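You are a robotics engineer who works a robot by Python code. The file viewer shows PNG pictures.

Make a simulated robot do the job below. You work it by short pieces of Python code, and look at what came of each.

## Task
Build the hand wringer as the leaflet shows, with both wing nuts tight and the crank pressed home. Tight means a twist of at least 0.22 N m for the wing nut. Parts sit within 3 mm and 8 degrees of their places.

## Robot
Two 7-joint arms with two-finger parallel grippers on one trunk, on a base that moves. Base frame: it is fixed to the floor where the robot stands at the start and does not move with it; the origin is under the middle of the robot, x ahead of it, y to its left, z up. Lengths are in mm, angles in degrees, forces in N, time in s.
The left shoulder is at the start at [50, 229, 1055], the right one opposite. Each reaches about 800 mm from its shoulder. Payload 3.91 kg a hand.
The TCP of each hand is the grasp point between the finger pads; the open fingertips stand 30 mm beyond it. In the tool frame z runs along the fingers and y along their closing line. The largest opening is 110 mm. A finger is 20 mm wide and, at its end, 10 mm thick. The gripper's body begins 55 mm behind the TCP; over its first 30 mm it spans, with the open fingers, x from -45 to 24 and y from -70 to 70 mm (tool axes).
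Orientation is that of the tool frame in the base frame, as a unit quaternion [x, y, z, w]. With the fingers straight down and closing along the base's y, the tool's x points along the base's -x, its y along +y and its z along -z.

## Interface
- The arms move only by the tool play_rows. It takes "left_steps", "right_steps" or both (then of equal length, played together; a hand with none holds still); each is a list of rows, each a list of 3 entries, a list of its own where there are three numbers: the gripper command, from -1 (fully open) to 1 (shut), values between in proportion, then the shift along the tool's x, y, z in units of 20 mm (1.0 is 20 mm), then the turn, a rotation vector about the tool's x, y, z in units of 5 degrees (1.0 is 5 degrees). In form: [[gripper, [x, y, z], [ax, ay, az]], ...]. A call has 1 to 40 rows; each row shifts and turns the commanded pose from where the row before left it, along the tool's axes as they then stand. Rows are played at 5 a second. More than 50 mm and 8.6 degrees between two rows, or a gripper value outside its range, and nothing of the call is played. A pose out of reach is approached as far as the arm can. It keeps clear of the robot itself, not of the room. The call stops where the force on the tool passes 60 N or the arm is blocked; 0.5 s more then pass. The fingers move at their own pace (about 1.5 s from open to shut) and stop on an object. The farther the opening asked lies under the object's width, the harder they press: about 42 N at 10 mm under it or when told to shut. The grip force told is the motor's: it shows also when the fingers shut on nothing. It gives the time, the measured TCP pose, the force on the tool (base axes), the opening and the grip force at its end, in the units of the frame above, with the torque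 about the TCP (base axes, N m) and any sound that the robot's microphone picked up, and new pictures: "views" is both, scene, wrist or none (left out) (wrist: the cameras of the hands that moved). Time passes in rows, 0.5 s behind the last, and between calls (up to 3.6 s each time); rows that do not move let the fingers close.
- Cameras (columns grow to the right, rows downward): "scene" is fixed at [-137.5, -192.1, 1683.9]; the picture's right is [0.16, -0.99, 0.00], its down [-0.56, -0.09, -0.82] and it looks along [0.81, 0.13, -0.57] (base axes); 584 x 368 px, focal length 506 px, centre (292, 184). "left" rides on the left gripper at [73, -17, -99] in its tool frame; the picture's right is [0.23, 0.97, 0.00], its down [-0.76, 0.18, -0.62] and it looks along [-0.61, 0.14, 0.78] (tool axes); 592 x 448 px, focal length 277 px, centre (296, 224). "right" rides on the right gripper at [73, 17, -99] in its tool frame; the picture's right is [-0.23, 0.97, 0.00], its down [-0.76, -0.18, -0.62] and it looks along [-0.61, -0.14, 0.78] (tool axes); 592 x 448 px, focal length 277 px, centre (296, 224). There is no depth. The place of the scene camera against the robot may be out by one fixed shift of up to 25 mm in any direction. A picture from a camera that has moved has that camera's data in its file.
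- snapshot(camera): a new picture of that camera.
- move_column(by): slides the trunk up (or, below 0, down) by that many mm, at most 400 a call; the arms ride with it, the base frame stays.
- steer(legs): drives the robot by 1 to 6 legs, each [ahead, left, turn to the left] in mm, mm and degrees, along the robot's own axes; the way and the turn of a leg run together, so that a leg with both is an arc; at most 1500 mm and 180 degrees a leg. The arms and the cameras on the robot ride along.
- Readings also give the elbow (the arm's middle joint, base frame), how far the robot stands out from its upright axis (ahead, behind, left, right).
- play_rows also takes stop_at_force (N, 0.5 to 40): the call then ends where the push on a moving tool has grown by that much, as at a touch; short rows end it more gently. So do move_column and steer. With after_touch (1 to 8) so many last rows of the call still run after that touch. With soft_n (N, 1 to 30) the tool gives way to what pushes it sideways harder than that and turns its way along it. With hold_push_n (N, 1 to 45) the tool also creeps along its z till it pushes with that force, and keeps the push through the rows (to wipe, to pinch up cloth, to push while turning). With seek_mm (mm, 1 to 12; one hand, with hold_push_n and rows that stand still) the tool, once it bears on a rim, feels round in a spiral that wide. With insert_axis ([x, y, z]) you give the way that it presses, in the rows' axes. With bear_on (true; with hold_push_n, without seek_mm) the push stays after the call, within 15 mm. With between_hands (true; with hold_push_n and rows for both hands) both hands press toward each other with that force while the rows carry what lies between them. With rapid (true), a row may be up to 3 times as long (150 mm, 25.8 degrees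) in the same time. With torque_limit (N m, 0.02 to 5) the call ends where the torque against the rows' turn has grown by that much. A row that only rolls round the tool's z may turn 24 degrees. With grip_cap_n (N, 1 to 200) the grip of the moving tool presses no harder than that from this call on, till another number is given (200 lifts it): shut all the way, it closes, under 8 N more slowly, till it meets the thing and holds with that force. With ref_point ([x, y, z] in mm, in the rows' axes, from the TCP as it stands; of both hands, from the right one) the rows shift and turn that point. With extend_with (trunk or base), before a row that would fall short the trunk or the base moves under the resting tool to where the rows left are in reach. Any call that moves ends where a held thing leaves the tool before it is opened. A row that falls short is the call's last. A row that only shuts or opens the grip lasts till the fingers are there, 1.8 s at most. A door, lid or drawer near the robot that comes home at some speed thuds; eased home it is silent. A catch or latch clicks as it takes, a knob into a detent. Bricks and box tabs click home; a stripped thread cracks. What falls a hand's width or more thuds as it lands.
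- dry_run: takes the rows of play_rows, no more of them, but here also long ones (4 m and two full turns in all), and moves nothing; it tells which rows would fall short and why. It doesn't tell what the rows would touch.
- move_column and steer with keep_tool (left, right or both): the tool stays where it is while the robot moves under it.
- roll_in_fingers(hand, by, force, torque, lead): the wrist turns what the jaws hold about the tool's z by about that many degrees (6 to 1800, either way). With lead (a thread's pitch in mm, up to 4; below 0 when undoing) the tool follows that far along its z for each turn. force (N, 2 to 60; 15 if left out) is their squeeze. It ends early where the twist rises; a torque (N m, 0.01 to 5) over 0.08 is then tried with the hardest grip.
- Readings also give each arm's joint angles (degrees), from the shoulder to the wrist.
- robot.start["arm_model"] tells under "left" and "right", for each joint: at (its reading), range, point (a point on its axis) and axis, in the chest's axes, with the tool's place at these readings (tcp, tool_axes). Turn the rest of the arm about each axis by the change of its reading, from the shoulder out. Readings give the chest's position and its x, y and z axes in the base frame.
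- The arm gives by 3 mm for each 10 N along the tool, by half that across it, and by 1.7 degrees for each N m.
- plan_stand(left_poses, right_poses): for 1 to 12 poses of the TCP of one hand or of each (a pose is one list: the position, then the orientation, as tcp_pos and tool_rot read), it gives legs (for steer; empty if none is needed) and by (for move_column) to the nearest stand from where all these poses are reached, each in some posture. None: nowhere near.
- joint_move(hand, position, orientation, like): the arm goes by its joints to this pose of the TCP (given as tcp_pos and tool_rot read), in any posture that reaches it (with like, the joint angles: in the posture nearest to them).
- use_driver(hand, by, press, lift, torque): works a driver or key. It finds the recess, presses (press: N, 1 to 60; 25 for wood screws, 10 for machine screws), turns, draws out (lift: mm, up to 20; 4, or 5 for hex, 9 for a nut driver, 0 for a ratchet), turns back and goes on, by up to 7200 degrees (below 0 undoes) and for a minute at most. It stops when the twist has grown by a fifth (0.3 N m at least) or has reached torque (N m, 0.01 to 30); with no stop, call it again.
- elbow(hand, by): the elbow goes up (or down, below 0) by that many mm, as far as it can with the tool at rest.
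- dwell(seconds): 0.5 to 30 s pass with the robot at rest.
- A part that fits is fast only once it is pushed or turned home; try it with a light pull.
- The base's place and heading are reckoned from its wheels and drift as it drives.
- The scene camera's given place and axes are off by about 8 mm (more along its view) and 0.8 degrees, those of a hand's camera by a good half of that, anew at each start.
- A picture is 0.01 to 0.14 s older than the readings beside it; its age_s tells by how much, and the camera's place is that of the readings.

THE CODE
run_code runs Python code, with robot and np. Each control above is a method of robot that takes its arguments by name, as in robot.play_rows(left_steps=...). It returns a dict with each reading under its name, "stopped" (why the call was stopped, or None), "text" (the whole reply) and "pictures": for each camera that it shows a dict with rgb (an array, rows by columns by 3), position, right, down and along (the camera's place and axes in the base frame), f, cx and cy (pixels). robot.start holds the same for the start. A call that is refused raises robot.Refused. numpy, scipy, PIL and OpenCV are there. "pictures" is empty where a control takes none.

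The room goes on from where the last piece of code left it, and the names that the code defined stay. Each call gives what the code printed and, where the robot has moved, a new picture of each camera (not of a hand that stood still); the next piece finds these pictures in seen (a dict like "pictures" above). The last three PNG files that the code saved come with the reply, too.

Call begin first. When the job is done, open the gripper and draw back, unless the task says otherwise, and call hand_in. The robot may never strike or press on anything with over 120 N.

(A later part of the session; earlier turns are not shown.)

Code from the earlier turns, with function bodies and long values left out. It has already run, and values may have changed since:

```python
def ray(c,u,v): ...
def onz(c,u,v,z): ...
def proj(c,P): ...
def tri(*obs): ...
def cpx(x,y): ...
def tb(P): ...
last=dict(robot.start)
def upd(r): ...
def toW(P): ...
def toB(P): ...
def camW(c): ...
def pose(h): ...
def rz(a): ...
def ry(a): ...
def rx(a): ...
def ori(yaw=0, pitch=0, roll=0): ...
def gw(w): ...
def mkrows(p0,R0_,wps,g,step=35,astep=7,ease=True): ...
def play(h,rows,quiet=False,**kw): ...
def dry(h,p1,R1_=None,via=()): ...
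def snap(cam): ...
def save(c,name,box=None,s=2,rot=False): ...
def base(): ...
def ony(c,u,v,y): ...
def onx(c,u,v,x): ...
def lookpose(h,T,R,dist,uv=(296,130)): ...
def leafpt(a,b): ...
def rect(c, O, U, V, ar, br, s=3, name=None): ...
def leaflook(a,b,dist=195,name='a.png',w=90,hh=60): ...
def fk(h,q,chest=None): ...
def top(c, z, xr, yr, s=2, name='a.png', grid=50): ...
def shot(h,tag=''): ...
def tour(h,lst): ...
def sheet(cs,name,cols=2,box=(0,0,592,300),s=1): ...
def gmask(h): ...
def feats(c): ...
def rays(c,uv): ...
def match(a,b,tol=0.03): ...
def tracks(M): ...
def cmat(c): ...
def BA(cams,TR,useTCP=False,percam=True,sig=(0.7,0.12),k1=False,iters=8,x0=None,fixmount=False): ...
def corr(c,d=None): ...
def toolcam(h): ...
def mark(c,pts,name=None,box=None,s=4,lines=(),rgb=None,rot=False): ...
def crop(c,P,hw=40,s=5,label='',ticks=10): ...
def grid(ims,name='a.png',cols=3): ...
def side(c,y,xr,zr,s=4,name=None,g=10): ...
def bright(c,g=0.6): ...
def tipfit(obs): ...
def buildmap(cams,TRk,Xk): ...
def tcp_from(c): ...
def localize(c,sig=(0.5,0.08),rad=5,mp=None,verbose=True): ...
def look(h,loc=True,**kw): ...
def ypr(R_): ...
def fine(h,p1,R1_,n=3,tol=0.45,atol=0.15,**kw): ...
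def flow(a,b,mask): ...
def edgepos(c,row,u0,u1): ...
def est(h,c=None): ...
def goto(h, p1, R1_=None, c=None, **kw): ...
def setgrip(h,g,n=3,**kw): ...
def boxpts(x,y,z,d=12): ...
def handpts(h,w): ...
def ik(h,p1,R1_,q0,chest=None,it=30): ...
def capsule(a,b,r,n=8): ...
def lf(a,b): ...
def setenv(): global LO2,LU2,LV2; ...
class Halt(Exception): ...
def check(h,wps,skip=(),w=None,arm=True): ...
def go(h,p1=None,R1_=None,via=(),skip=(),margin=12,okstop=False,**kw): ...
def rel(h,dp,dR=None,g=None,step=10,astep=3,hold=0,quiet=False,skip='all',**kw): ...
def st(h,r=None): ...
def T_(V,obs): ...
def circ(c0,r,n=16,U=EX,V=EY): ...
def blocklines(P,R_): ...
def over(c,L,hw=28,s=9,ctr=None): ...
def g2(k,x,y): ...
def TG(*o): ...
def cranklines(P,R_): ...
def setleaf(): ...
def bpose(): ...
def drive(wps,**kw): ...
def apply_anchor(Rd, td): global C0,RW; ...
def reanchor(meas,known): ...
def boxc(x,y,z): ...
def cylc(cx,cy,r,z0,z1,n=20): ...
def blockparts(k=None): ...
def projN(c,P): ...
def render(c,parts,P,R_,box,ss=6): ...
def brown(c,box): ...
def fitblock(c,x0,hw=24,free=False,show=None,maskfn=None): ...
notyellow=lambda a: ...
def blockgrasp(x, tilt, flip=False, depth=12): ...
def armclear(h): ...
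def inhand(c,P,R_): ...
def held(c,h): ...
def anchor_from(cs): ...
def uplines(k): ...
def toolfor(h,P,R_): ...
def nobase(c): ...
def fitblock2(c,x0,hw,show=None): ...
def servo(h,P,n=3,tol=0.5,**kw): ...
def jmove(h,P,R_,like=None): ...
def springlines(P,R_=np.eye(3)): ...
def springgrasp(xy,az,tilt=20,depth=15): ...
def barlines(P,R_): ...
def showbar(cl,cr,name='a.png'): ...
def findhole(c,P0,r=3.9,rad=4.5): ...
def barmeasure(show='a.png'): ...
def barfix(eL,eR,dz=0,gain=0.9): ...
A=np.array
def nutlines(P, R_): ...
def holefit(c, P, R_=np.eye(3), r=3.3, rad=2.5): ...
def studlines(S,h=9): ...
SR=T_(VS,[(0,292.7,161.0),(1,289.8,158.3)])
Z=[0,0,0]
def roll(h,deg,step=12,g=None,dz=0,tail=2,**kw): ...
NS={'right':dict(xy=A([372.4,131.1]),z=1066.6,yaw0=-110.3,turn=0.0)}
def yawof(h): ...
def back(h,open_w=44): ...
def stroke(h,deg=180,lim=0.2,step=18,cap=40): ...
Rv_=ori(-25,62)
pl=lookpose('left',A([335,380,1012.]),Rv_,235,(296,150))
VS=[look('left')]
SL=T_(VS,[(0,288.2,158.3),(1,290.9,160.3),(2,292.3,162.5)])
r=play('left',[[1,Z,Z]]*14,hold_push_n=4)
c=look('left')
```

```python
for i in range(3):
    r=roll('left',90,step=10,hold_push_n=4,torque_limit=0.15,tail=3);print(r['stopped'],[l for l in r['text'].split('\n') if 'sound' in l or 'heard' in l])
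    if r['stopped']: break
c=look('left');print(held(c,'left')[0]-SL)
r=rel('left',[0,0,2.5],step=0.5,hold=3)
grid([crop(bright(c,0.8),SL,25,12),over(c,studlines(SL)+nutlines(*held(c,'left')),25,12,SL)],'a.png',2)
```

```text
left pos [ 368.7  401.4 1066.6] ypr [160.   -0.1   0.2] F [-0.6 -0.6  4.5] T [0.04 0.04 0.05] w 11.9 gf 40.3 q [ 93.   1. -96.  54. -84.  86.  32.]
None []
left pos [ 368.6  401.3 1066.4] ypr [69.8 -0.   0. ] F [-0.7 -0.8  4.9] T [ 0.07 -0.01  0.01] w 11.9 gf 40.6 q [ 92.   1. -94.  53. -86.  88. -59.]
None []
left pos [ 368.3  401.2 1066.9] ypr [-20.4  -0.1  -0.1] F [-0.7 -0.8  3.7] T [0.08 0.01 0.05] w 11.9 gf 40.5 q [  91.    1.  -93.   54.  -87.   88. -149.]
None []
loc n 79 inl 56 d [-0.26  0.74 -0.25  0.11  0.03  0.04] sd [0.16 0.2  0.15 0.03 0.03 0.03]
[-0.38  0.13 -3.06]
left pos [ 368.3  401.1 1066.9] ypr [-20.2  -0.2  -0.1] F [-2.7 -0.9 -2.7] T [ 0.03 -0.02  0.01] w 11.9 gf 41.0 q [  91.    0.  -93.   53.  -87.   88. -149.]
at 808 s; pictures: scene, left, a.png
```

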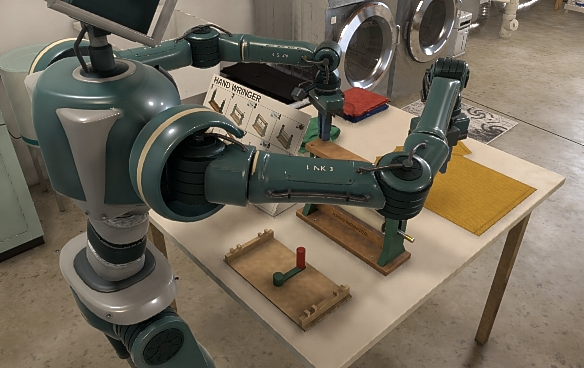

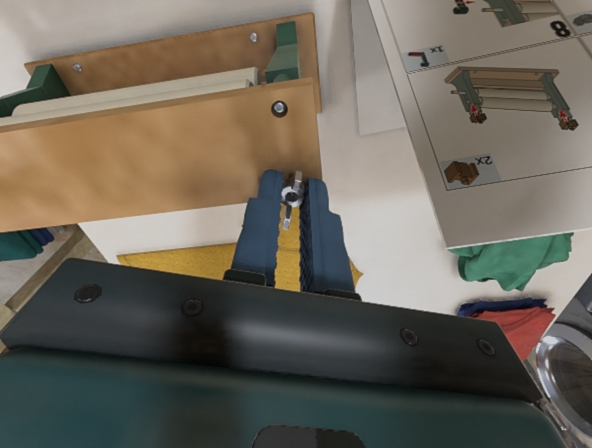

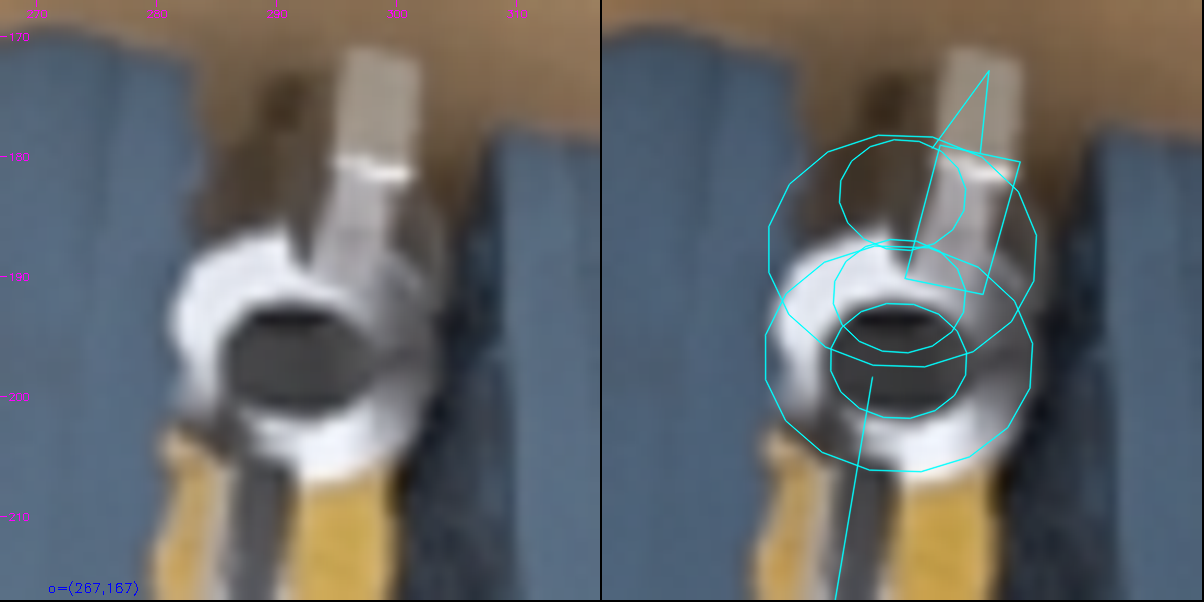

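```python
rel('left',[-0.2,0,0],hold=2)
NS['left']=dict(xy=A([368.4,401.3]),z=1067.3,yaw0=159.8,turn=0.0)
for i in range(9):
    r=stroke('left',step=12,lim=0.15)
    if r['stopped']: break
c=look('left')
grid([crop(bright(c,0.8),SL,30,12)],'a.png',1)
```

```text
left pos [ 368.3  401.1 1066.9] ypr [-20.2  -0.3  -0.2] F [-3.  -0.8 -1.4] T [0.08 0.03 0.  ] w 11.9 gf 40.8 q [  91.    0.  -93.   53.  -87.   88. -149.]
left turns 0.50 dy 180 e [ 1.3 -0.5 -1. ] w 11.5 11.5 F0 [-0.2 -0.1  0. ] F [-3.0, 0.7, 0.1] T [0.01, -0.01, -0.03] pos [ 366.5  402.2 1064.9]  
left turns 1.00 dy 180 e [-0.8 -1.   0.4] w 11.7 11.7 F0 [ 2.9  0.8 -0.1] F [4.0, -1.7, 1.1] T [0.07, -0.05, 0.03] pos [ 369.2  402.1 1066.6]  
left turns 1.50 dy 180 e [ 0.  -0.6 -0.4] w 11.8 11.8 F0 [0.2 0.1 0.3] F [3.6, -1.9, 1.1] T [-0.05, -0.05, 0.01] pos [ 368.5  401.  1066.3]  
left turns 2.00 dy 180 e [ 0.1 -1.5  0.8] w 11.5 11.5 F0 [ 2.8  2.1 -0.4] F [-2.6, 1.6, -2.0] T [0.1, 0.05, -0.01] pos [ 368.5  401.1 1066.4]  
left turns 2.50 dy 180 e [-0.1 -0.3  0.2] w 11.5 11.5 F0 [ 1.7  0.  -0.5] F [-1.1, 2.8, 0.1] T [-0.01, -0.08, 0.0] pos [ 367.9  401.4 1064.5]  
left turns 3.00 dy 180 e [-0.4  0.2  0.4] w 11.8 11.8 F0 [1.5 1.7 0.4] F [-2.0, 3.1, -0.3] T [-0.03, 0.0, 0.02] pos [ 368.1  400.7 1063.8]  
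left turns 3.34 dy 123 e [ 0.6 -0.2 -0.4] w 11.7 11.7 F0 [ 0.7  2.1 -0.5] F [0.5, 0.3, 0.3] T [-0.03, -0.01, -0.16] pos [ 370.   401.4 1063.6] stopped in row 11 (left hand): the torque grew by the amount asked; the commanded pose is now the measured one 
loc n 177 inl 137 d [-0.68  0.36 -0.49  0.   -0.    0.11] sd [0.16 0.25 0.15 0.04 0.02 0.02]
at 873 s; pictures: scene, left, a.png
```

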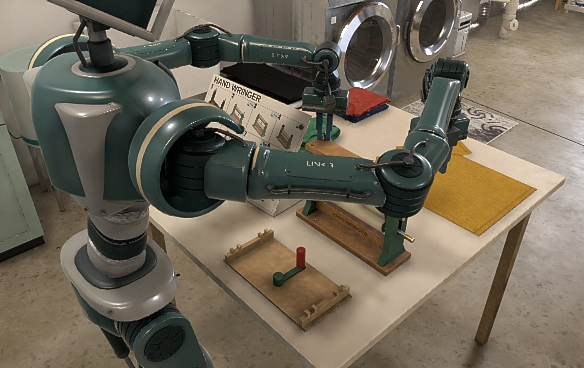

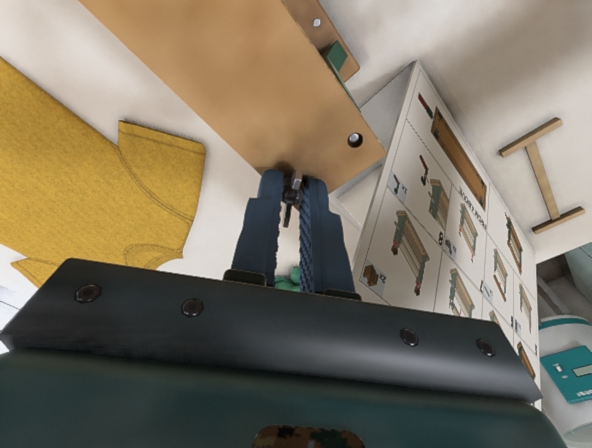

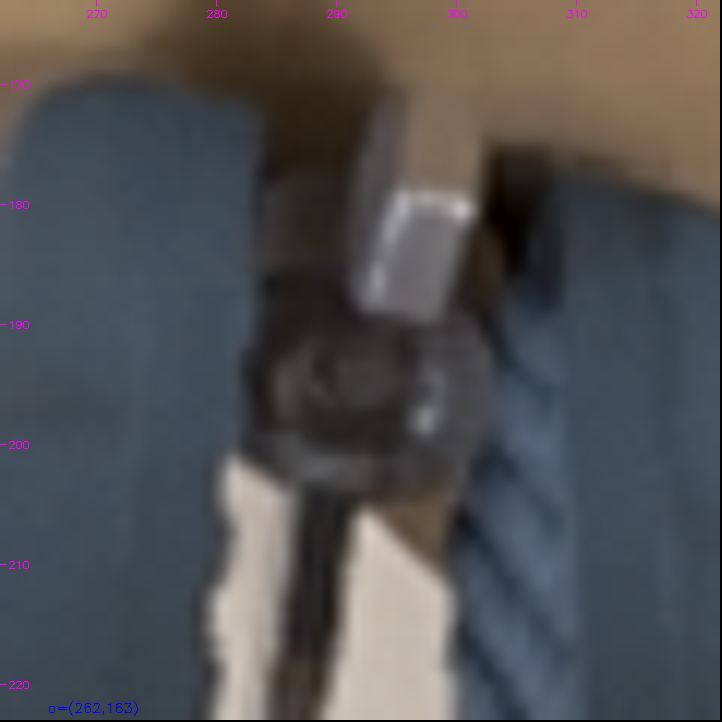

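```python
def tz(h): return last[h+'_ft_torque'][2]
y00=yawof('left')
for i in range(8):
    r=roll('left',1.0,step=0.34,tail=3,quiet=True)
    print(i,'yaw %.1f'%(y00-yawof('left')),'T',last['left_ft_torque'],'F',last['left_force'],last['left_width'],r['stopped'] or '')
    if tz('left')>0.33: break
print(r['text'])
```

```text
0 yaw 0.7 T [-0.05, -0.03, 0.12] F [2.6, 0.7, -0.1] 11.7 
1 yaw 1.8 T [0.01, -0.05, 0.08] F [0.4, 0.9, 0.7] 11.7 
2 yaw 2.5 T [0.02, 0.06, 0.1] F [0.6, -1.1, -1.0] 11.7 
3 yaw 3.7 T [0.08, 0.04, 0.08] F [-1.8, 0.0, -0.7] 11.7 
4 yaw 4.5 T [-0.07, -0.02, 0.07] F [-0.1, -0.7, -0.2] 11.7 
5 yaw 5.6 T [-0.01, 0.05, 0.08] F [0.5, 0.4, -0.4] 11.7 
6 yaw 6.8 T [0.0, -0.05, 0.08] F [-1.2, -0.5, -2.7] 11.7 
7 yaw 7.5 T [-0.04, 0.03, 0.09] F [0.8, 1.5, -0.1] 11.7 
clock: 883.9
left_tcp_pos: [1039.4, -76.6, 1063.6]
left_tool_rot: [0.072, 0.997, 0.001, 0.0]
left_force: [0.8, 1.5, -0.1]
left_mean force: [0.15, 0.97, -0.6]
left_ft_torque: [-0.04, 0.03, 0.09]
left_width: 11.7
left_finger_force: 41.8
left_joint angles: [89.5, 0.7, -92.3, 53.6, -88.9, 88.0, -98.5]
left_elbow: [1015.5, 222.1, 1263.0]
right_tcp_pos: [828.6, -328.9, 1121.6]
right_tool_rot: [0.962, 0.274, 0.002, -0.001]
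right_force: [-0.2, 0.3, -0.8]
right_mean force: [0.07, 0.02, 0.1]
right_ft_torque: [0.0, 0.02, 0.01]
right_width: 43.6
right_finger_force: 0.0
right_joint angles: [82.1, 48.9, -68.9, 76.0, -98.8, 103.1, -43.5]
right_elbow: [546.6, -251.7, 1243.0]
left joints allow a turn about the tool's z of: [70.0, -270.0]
trunk travel left (down, up): [-488.0, 15.0]
robot x, y, heading: [597.6, 271.0, -36.9]
stands out: [607.0, 295.0, 295.0, 517.0]
chest position: [601.6, 269.4, 1269.0]
chest axes: [[0.8007, -0.5991, -0.0002], [0.5991, 0.8007, -0.0001], [0.0002, -0.0001, 1.0]]
stops so far: 2, the hardest at 63 N
at 884 s; pictures: scene, left
```

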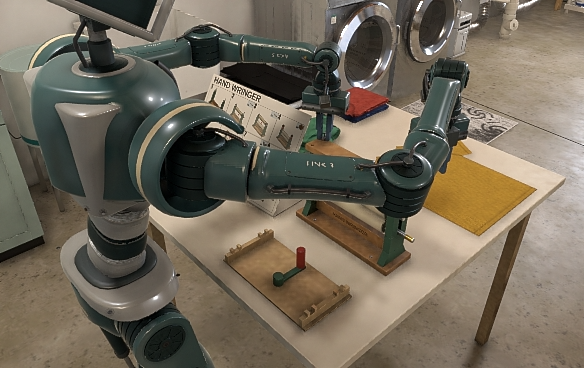

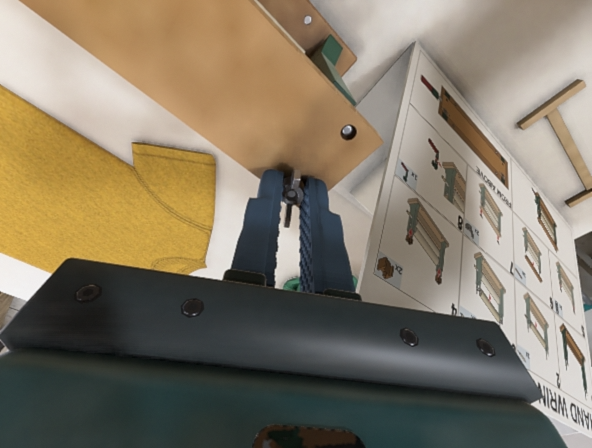

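```python
c2=look('left')
def topv(c,P,hw=24,s=10,g=0.7):
    return np.ascontiguousarray(rect(bright(c,g),np.array(P,float),A([0,-1.,0]),A([-1.,0,0]),(-hw,hw),(-hw,hw),s))
Pw=A([SL[0],SL[1],1047.5])
grid([crop(bright(c,0.7),(292,200),32,8),crop(bright(c2,0.7),(292,200),32,8),topv(c,Pw),topv(c2,Pw)],'a.png',2)
```

```text
loc n 179 inl 133 d [-0.73  0.06  0.2  -0.1   0.01  0.12] sd [0.16 0.21 0.14 0.03 0.02 0.02]
at 884 s; pictures: a.png
```

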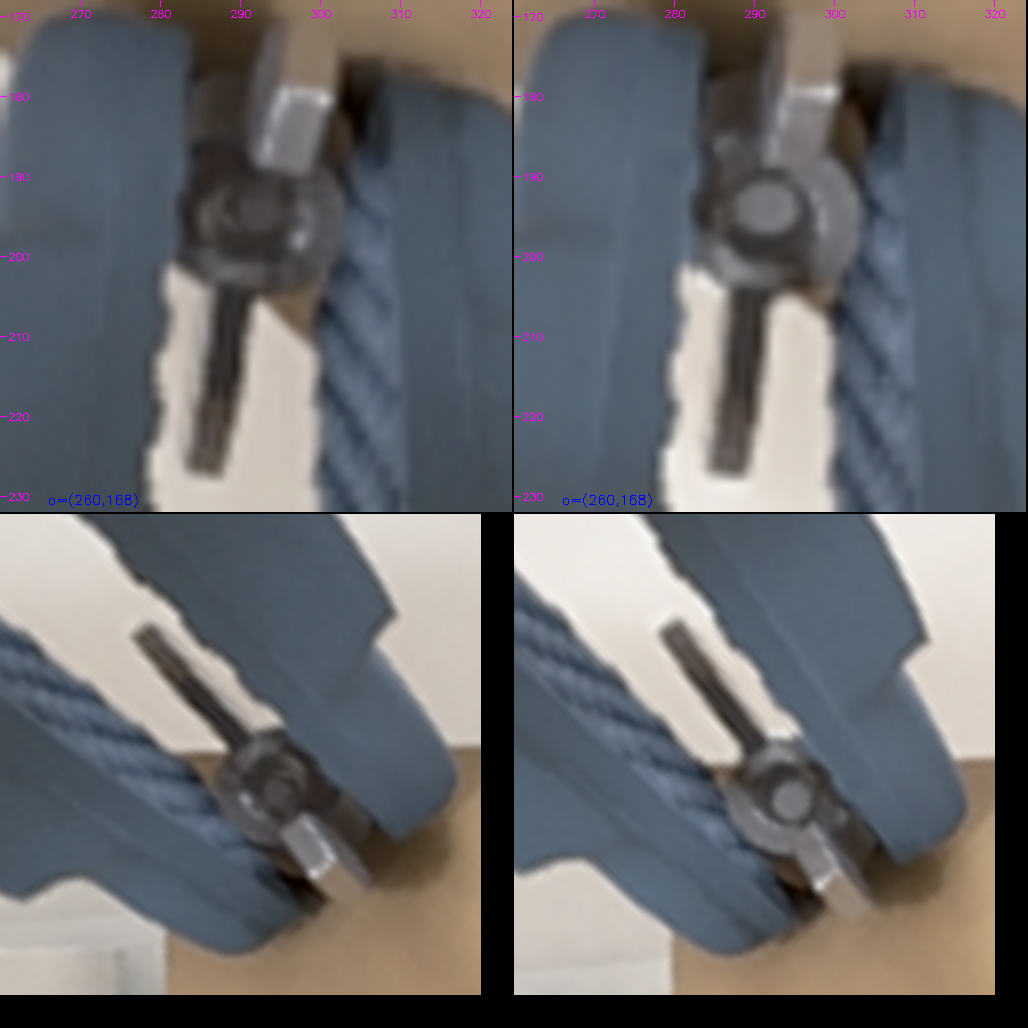

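```python
y00=yawof('left')
r=roll('left',36,step=1.0,tail=0,quiet=True,torque_limit=0.22)
print('yaw %.1f'%(y00-yawof('left')),'T',last['left_ft_torque'],'F',last['left_force'],last['left_width'],r['stopped'] or '',[l for l in r['text'].split('\n') if 'sound' in l or 'hear' in l])
c3=look('left')
grid([crop(bright(c2,0.7),(292,200),32,8),crop(bright(c3,0.7),(292,200),32,8),topv(c2,Pw),topv(c3,Pw)],'a.png',2)
```

```text
yaw 35.9 T [0.1, -0.01, 0.2] F [-1.1, -0.1, -3.3] 12.1  []
loc n 134 inl 110 d [-0.56 -0.05 -0.36  0.03  0.11  0.14] sd [0.13 0.15 0.12 0.03 0.03 0.02]
at 895 s; pictures: scene, left, a.png
```

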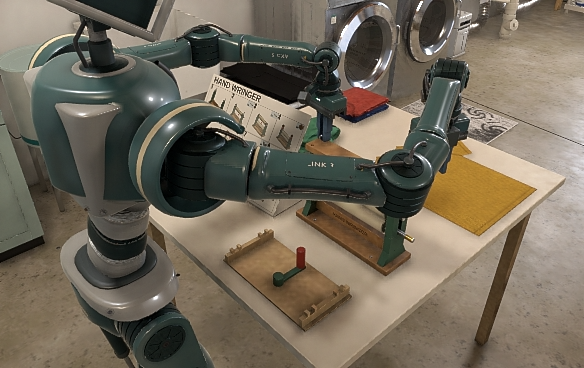

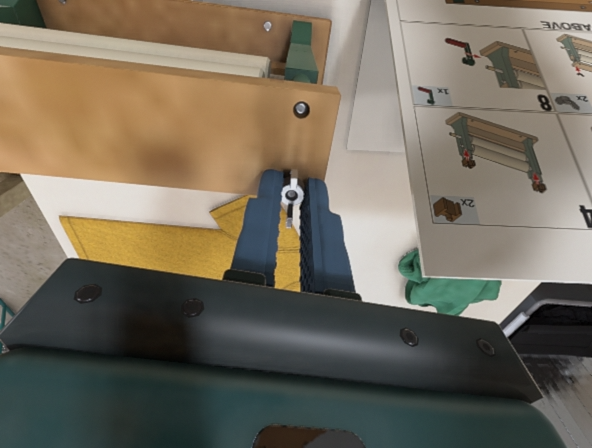

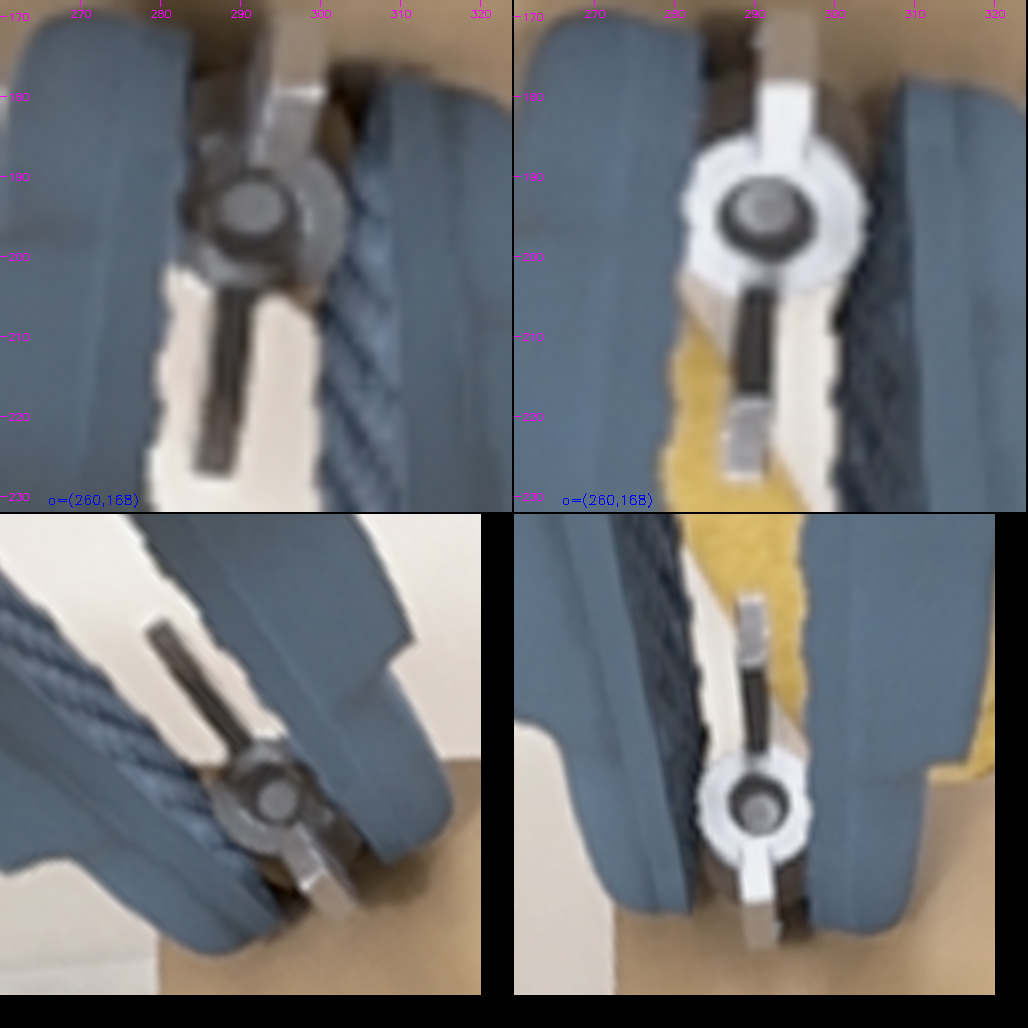

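```python
def snug(h,deg,n,target=0.31):
    for i in range(n):
        y0=yawof(h)
        r=roll(h,deg,step=1.0,tail=0,quiet=True,torque_limit=0.3)
        t=[tz(h)]
        rr=upd(robot.dwell(seconds=0.5));t.append(tz(h))
        print(h,'dy %.1f'%((y0-yawof(h)+180)%360-180),'yaw %.1f'%yawof(h),'Tz',t,'F',last[h+'_force'],last[h+'_width'],'q7',last[h+'_joint angles'][6],r['stopped'] or '',[l for l in r['text'].split('\n') if 'sound' in l or 'hear' in l])
        if np.mean(t)>=target or r['stopped'] or abs(last[h+'_joint angles'][6])>172-deg-3: break
snug('left',8,3)
c4=look('left')
grid([crop(bright(c3,0.7),(292,200),32,8),crop(bright(c4,0.7),(292,200),32,8),topv(c3,Pw),topv(c4,Pw)],'a.png',2)
```

```text
left dy 8.2 yaw -14.4 Tz [0.16, 0.06] F [1.1, -1.5, -0.2] 12.0 q7 -142.5  []
left dy 7.9 yaw -22.2 Tz [0.17, 0.09] F [-0.2, 1.2, 0.0] 12.3 q7 -150.5  []
left dy 8.1 yaw -30.4 Tz [0.2, 0.09] F [-0.5, -2.7, 0.5] 12.3 q7 -158.6  []
loc n 72 inl 47 d [-0.52  0.57 -0.71  0.06  0.05  0.1 ] sd [0.13 0.2  0.2  0.04 0.03 0.03]
at 902 s; pictures: scene, left, a.png
```

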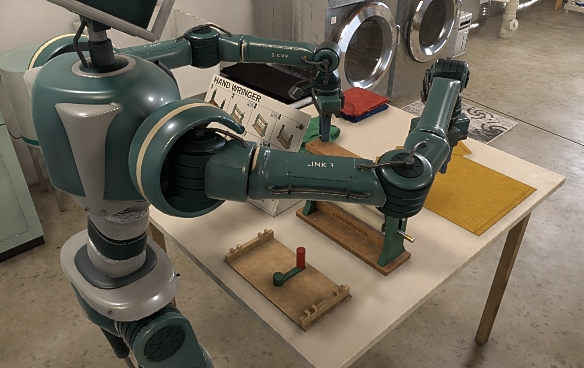

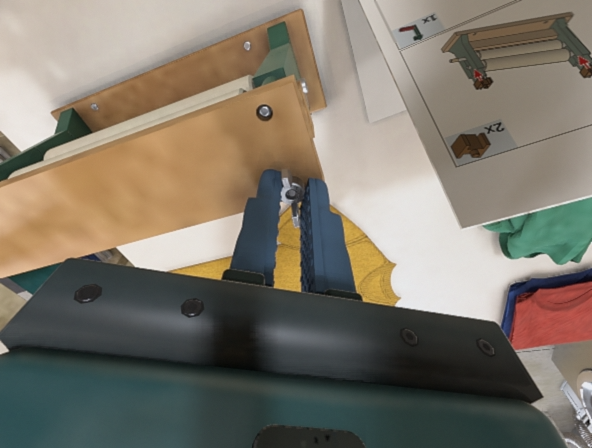

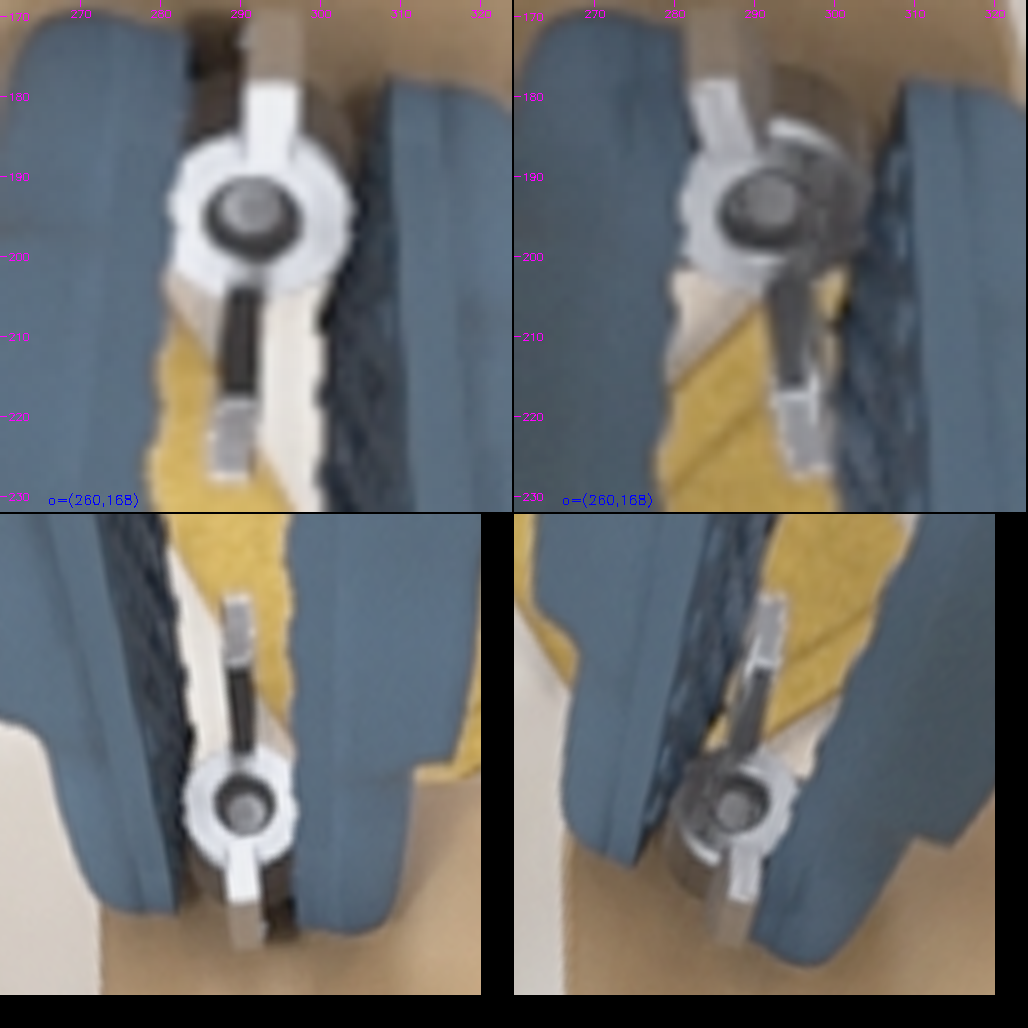

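```python
NS['left'].update(yaw0=151.0,turn=0.0,z=1063.6,xy=A([368.6,401.3]))
print(back('left'))
setgrip('left',gw(18),1,quiet=True);setgrip('left',1,3,grip_cap_n=200)
ca=look('left')
snug('left',6,4,target=0.3)
cb=look('left')
grid([crop(bright(ca,0.7),(292,200),32,8),crop(bright(cb,0.7),(292,200),32,8),topv(ca,Pw),topv(cb,Pw)],'a.png',2)
```

```text
[ 1.87 -0.3   1.3 ]
left pos [ 371.2  401.5 1064.7] ypr [150.8   0.1  -0.1] F [-0.5 -1.  -0.1] T [-0.02 -0.01  0.04] w 12.3 gf 42.7 q [ 90.   0. -92.  53. -89.  88.  22.]
loc n 54 inl 17 d [-0.11  0.9   0.15  0.    0.01  0.12] sd [0.28 0.29 0.39 0.04 0.03 0.03]
left dy 5.4 yaw 145.3 Tz [0.21, 0.16] F [-1.7, 3.0, 2.6] 12.3 q7 16.6  []
left dy 6.0 yaw 139.3 Tz [0.25, 0.13] F [3.8, -2.4, 3.3] 12.3 q7 11.0  []
left dy 6.0 yaw 133.3 Tz [0.26, 0.18] F [0.9, -2.1, 2.5] 12.4 q7 4.9  []
left dy 5.8 yaw 127.5 Tz [0.33, 0.2] F [1.7, -3.4, 3.9] 12.4 q7 -0.7  []
loc n 21 inl 8 d [ 0.24  0.64  0.09  0.06 -0.05  0.08] sd [0.31 0.37 0.48 0.06 0.05 0.04]
at 920 s; pictures: scene, left, a.png
```

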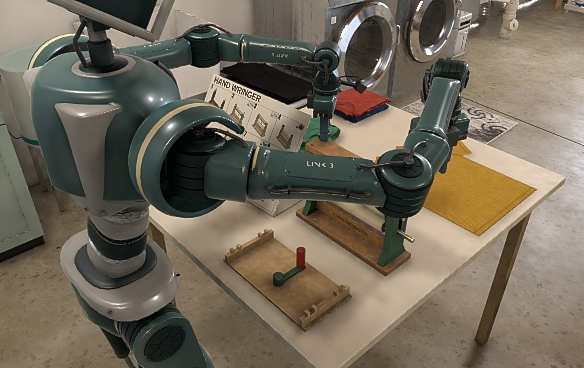

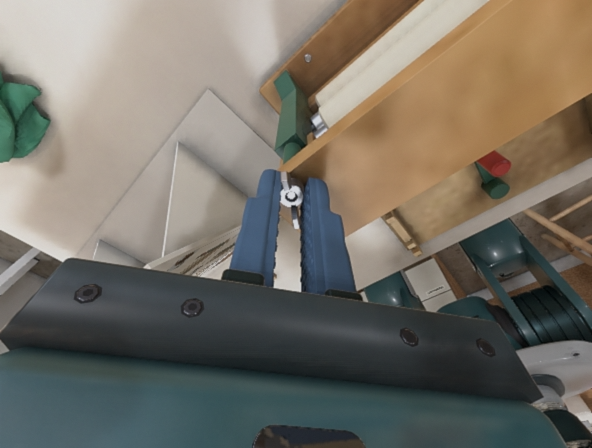

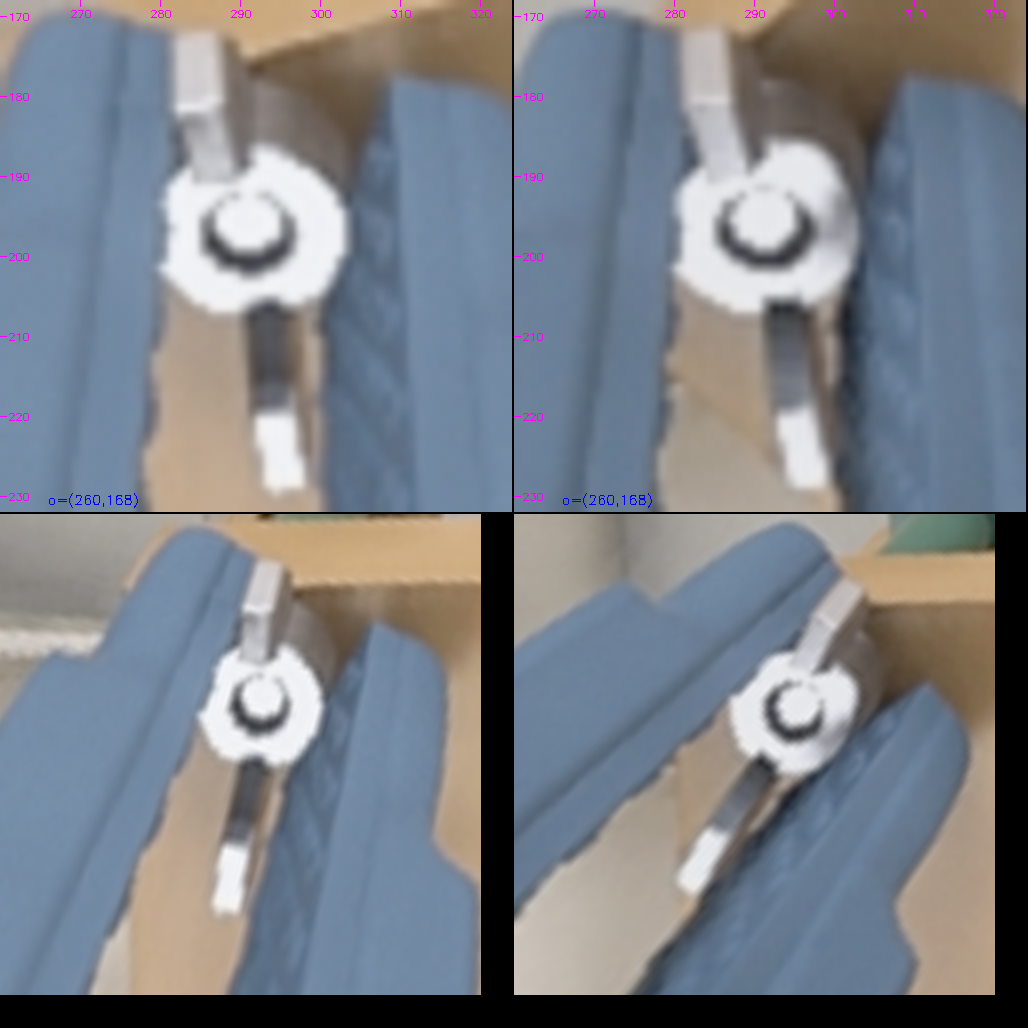

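```python
snug('left',5,3,target=0.32)
cc=look('left')
grid([topv(cb,Pw),topv(cc,Pw)],'a.png',2)
```

```text
left dy 5.4 yaw 122.2 Tz [0.23, 0.18] F [-1.6, 1.2, 4.5] 12.4 q7 -6.5  []
left dy 5.0 yaw 117.1 Tz [0.32, 0.16] F [-2.2, 2.5, 2.5] 12.4 q7 -11.7  []
left dy 5.0 yaw 112.2 Tz [0.33, 0.22] F [0.0, -0.1, 2.6] 12.4 q7 -16.5  []
loc n 16 inl 9 d [-0.48  0.05  0.1   0.01  0.08 -0.01] sd [0.3  0.36 0.43 0.05 0.04 0.04]
at 927 s; pictures: scene, left, a.png
```

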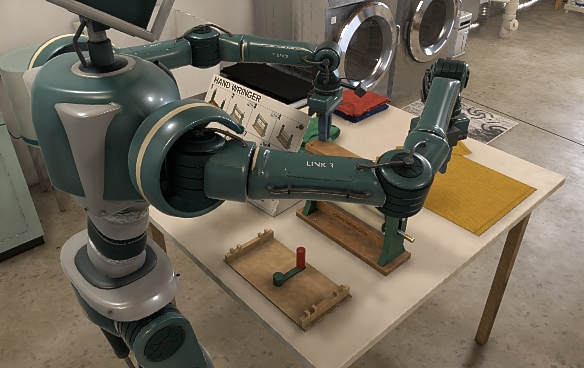

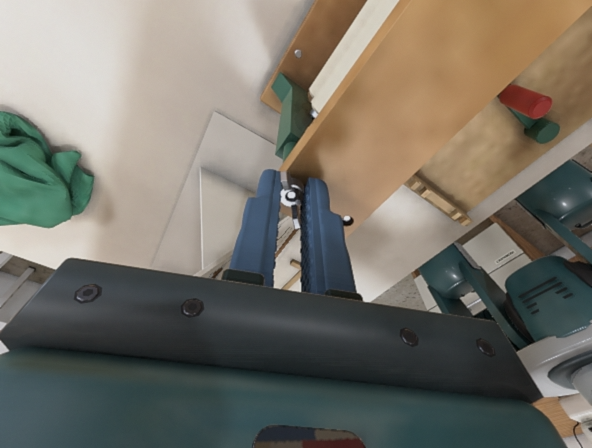

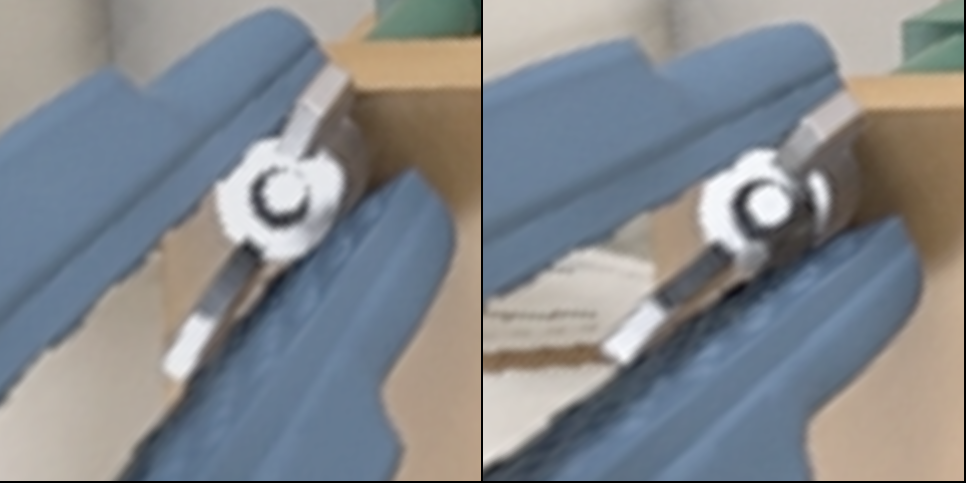

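```python
def testtight(h,lim=0.3,deg=8,step=0.2):
    setgrip(h,gw(17),2,quiet=True);setgrip(h,1,4,quiet=True)
    t0=tz(h);y0=yawof(h);ca=look(h,verbose=False)
    r=roll(h,deg,step=step,tail=0,quiet=True,torque_limit=lim)
    print(h,'T0',t0,'dy %.1f'%((y0-yawof(h)+180)%360-180),'Tz',tz(h),'F',last[h+'_force'],last[h+'_width'],r['stopped'] or '',[l for l in r['text'].split('\n') if 'sound' in l or 'hear' in l])
    return ca,look(h,verbose=False)
ca,cb=testtight('left')
grid([topv(ca,Pw),topv(cb,Pw)],'a.png',2)
```

```text
left T0 0.09 dy 7.6 Tz 0.19 F [1.2, 3.5, 3.1] 12.1  []
at 940 s; pictures: scene, left, a.png
```

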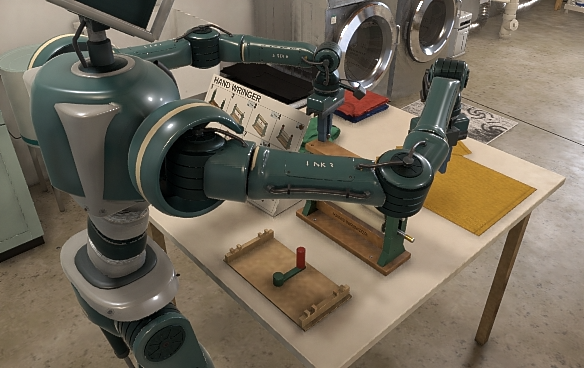

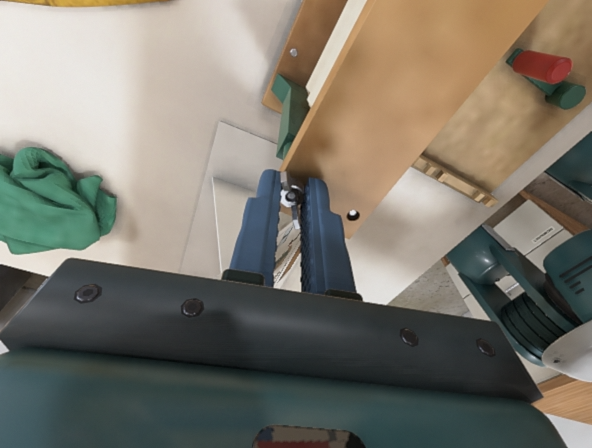

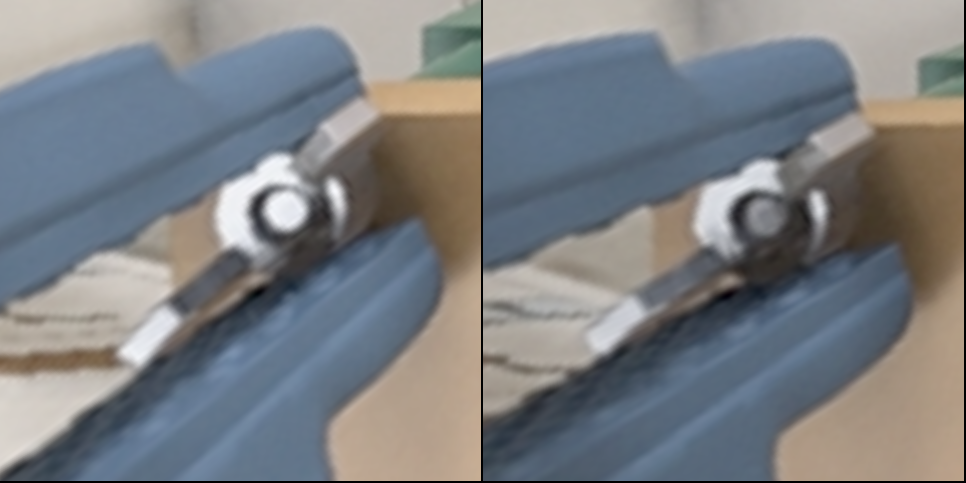

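```python
def zerogrip(h,backdeg=3):
    setgrip(h,gw(18),2,quiet=True);roll(h,-backdeg,step=1.5,tail=1,quiet=True);setgrip(h,1,4,quiet=True)
    t=[tz(h)]
    for i in range(2): upd(robot.dwell(seconds=0.5));t.append(tz(h))
    return t
def wingaz(c,S):
    # azimuth of the line through the two wing tops, from the rectified picture
    im=rect(c,A([S[0],S[1],1047.5]),A([1.,0,0]),A([0,1.,0]),(-20,20),(-20,20),5)
    return im
def trial(h,lim,deg=10,step=0.5):
    t=zerogrip(h);y0=yawof(h)
    r=roll(h,deg,step=step,tail=0,quiet=True,torque_limit=lim)
    print(h,'lim',lim,'T0',t,'dy %.1f'%((y0-yawof(h)+180)%360-180),'yaw %.1f'%yawof(h),'Tz',tz(h),'F',last[h+'_force'],last[h+'_width'],r['stopped'] or 'NO STOP',[l for l in r['text'].split('\n') if 'sound' in l or 'hear' in l])
    return r
r=trial('left',0.25);c1=look('left',verbose=False)
r=trial('left',0.30);c2=look('left',verbose=False)
grid([topv(cb,Pw),topv(c1,Pw),topv(c2,Pw)],'a.png',3)
```

```text
left lim 0.25 T0 [0.03, -0.01, 0.01] dy 2.5 yaw 104.5 Tz 0.05 F [-0.3, 1.2, -0.1] 12.5 stopped in row 6 (left hand): the torque grew by the amount asked; the commanded pose is now the measured one []
left lim 0.3 T0 [-0.01, 0.02, 0.01] dy 6.5 yaw 101.2 Tz 0.06 F [-0.1, 0.3, 0.3] 12.7 stopped in row 15 (left hand): the torque grew by the amount asked; the commanded pose is now the measured one []
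at 956 s; pictures: scene, left, a.png
```

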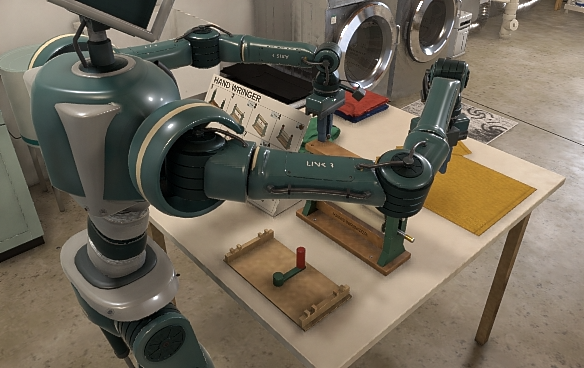

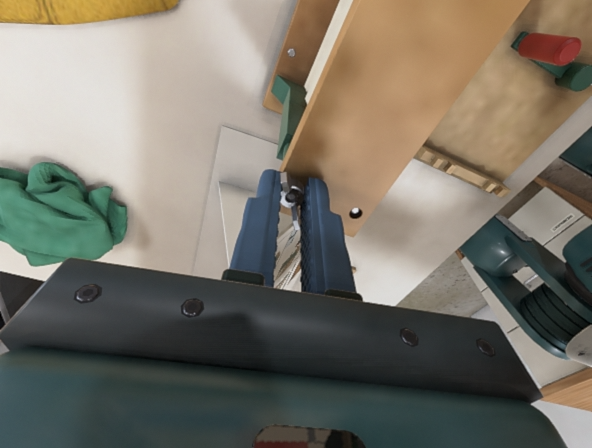

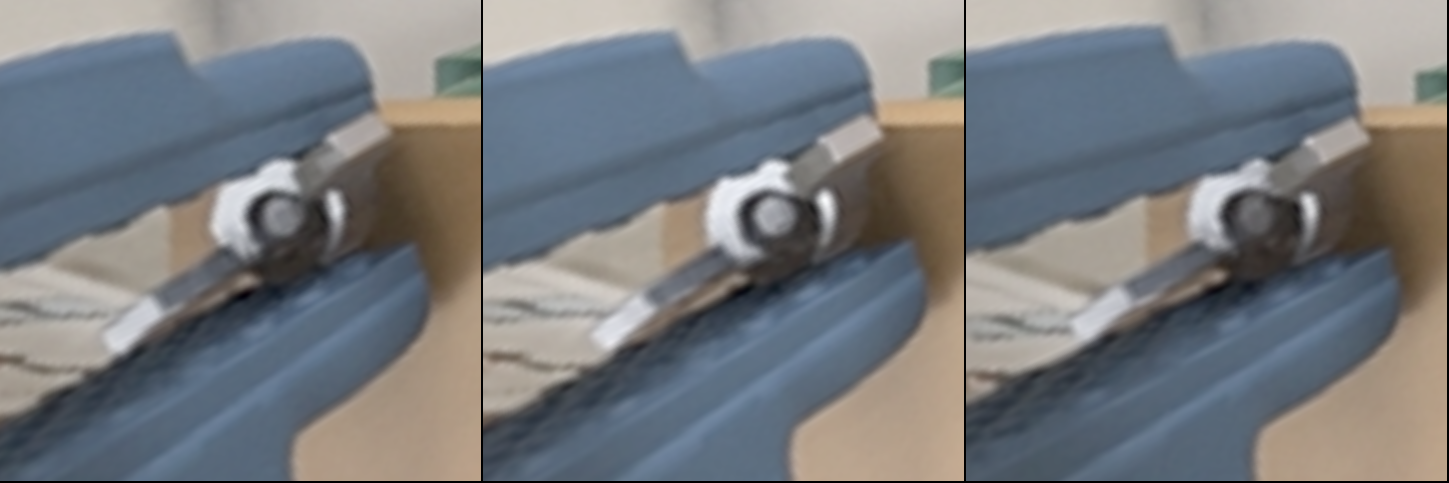

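```python
r=trial('left',0.35,deg=32,step=0.8);c3=look('left',verbose=False)
grid([topv(c2,Pw),topv(c3,Pw)],'a.png',3)
```

```text
left lim 0.35 T0 [0.03, 0.01, -0.01] dy 7.3 yaw 97.1 Tz 0.03 F [1.3, 0.3, 0.3] 12.5 stopped in row 12 (left hand): the torque grew by the amount asked; the commanded pose is now the measured one []
at 964 s; pictures: scene, left, a.png
```

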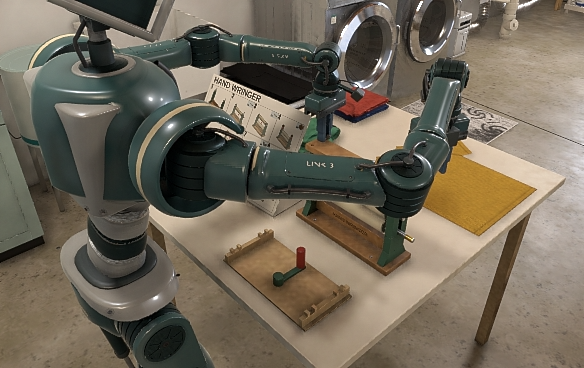

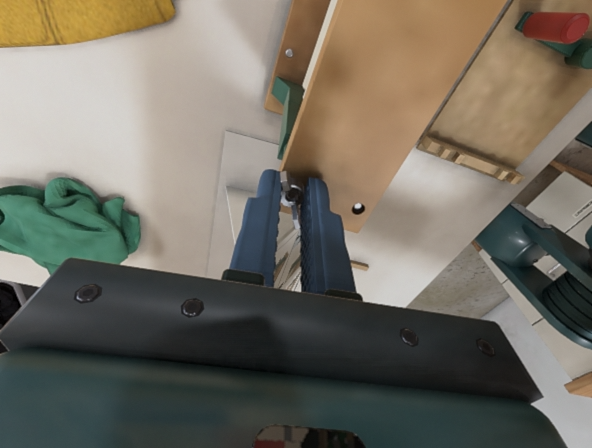

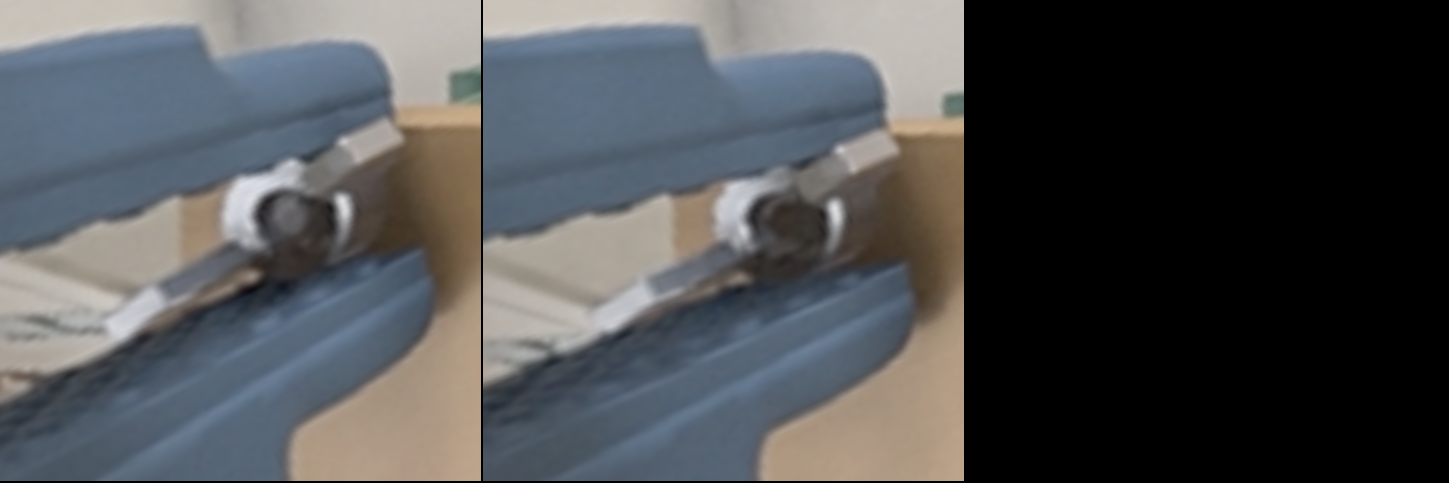

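```python
setgrip('left',gw(44),2,quiet=True)
cL=look('left',verbose=False)
rel('left',[0,0,60],step=15)
go('left',A([350,430,1135.]),ori(130))
go('right',A([372.6,131.2,1095.]),ori(-78),hold=2)
c=look('right')
PwR=A([SR[0],SR[1],1047.5])
grid([topv(cL,Pw),topv(c,PwR),over(c,nutlines([SR[0],SR[1],1030.5],rz(-57)),27,9,PwR)],'a.png',3)
```

```text
left pos [ 368.3  399.8 1124.6] ypr [97.1 -0.2  0.3] F [ 1.2  0.3 -0.6] T [-0.01 -0.01  0.02] w 44.6 gf 0.0 q [ 95.   0. -89.  52. -86.  93. -32.]
 clearance {'leaflet': 50} arm {}
left pos [ 351.3  432.2 1135.2] ypr [130.   -0.2   0. ] F [-0.9  0.5 -0.1] T [ 0.01  0.01 -0.02] w 44.6 gf 0.0 q [ 96.   8. -89.  65. -85.  94.   5.]
 clearance {'upR': 31, 'topbar': 36} arm {}
right pos [ 371.9  131.9 1095.8] ypr [-78.   -0.2  -0. ] F [-0.5  0.3 -0.1] T [-0.01 -0.01 -0.01] w 43.6 gf 0.1 q [  81.   42.  -72.   75. -100.  100.  -70.]
loc n 192 inl 166 d [0.51 1.96 0.44 0.04 0.02 0.18] sd [0.25 0.15 0.26 0.01 0.01 0.01]
at 970 s; pictures: scene, right, left, a.png
```

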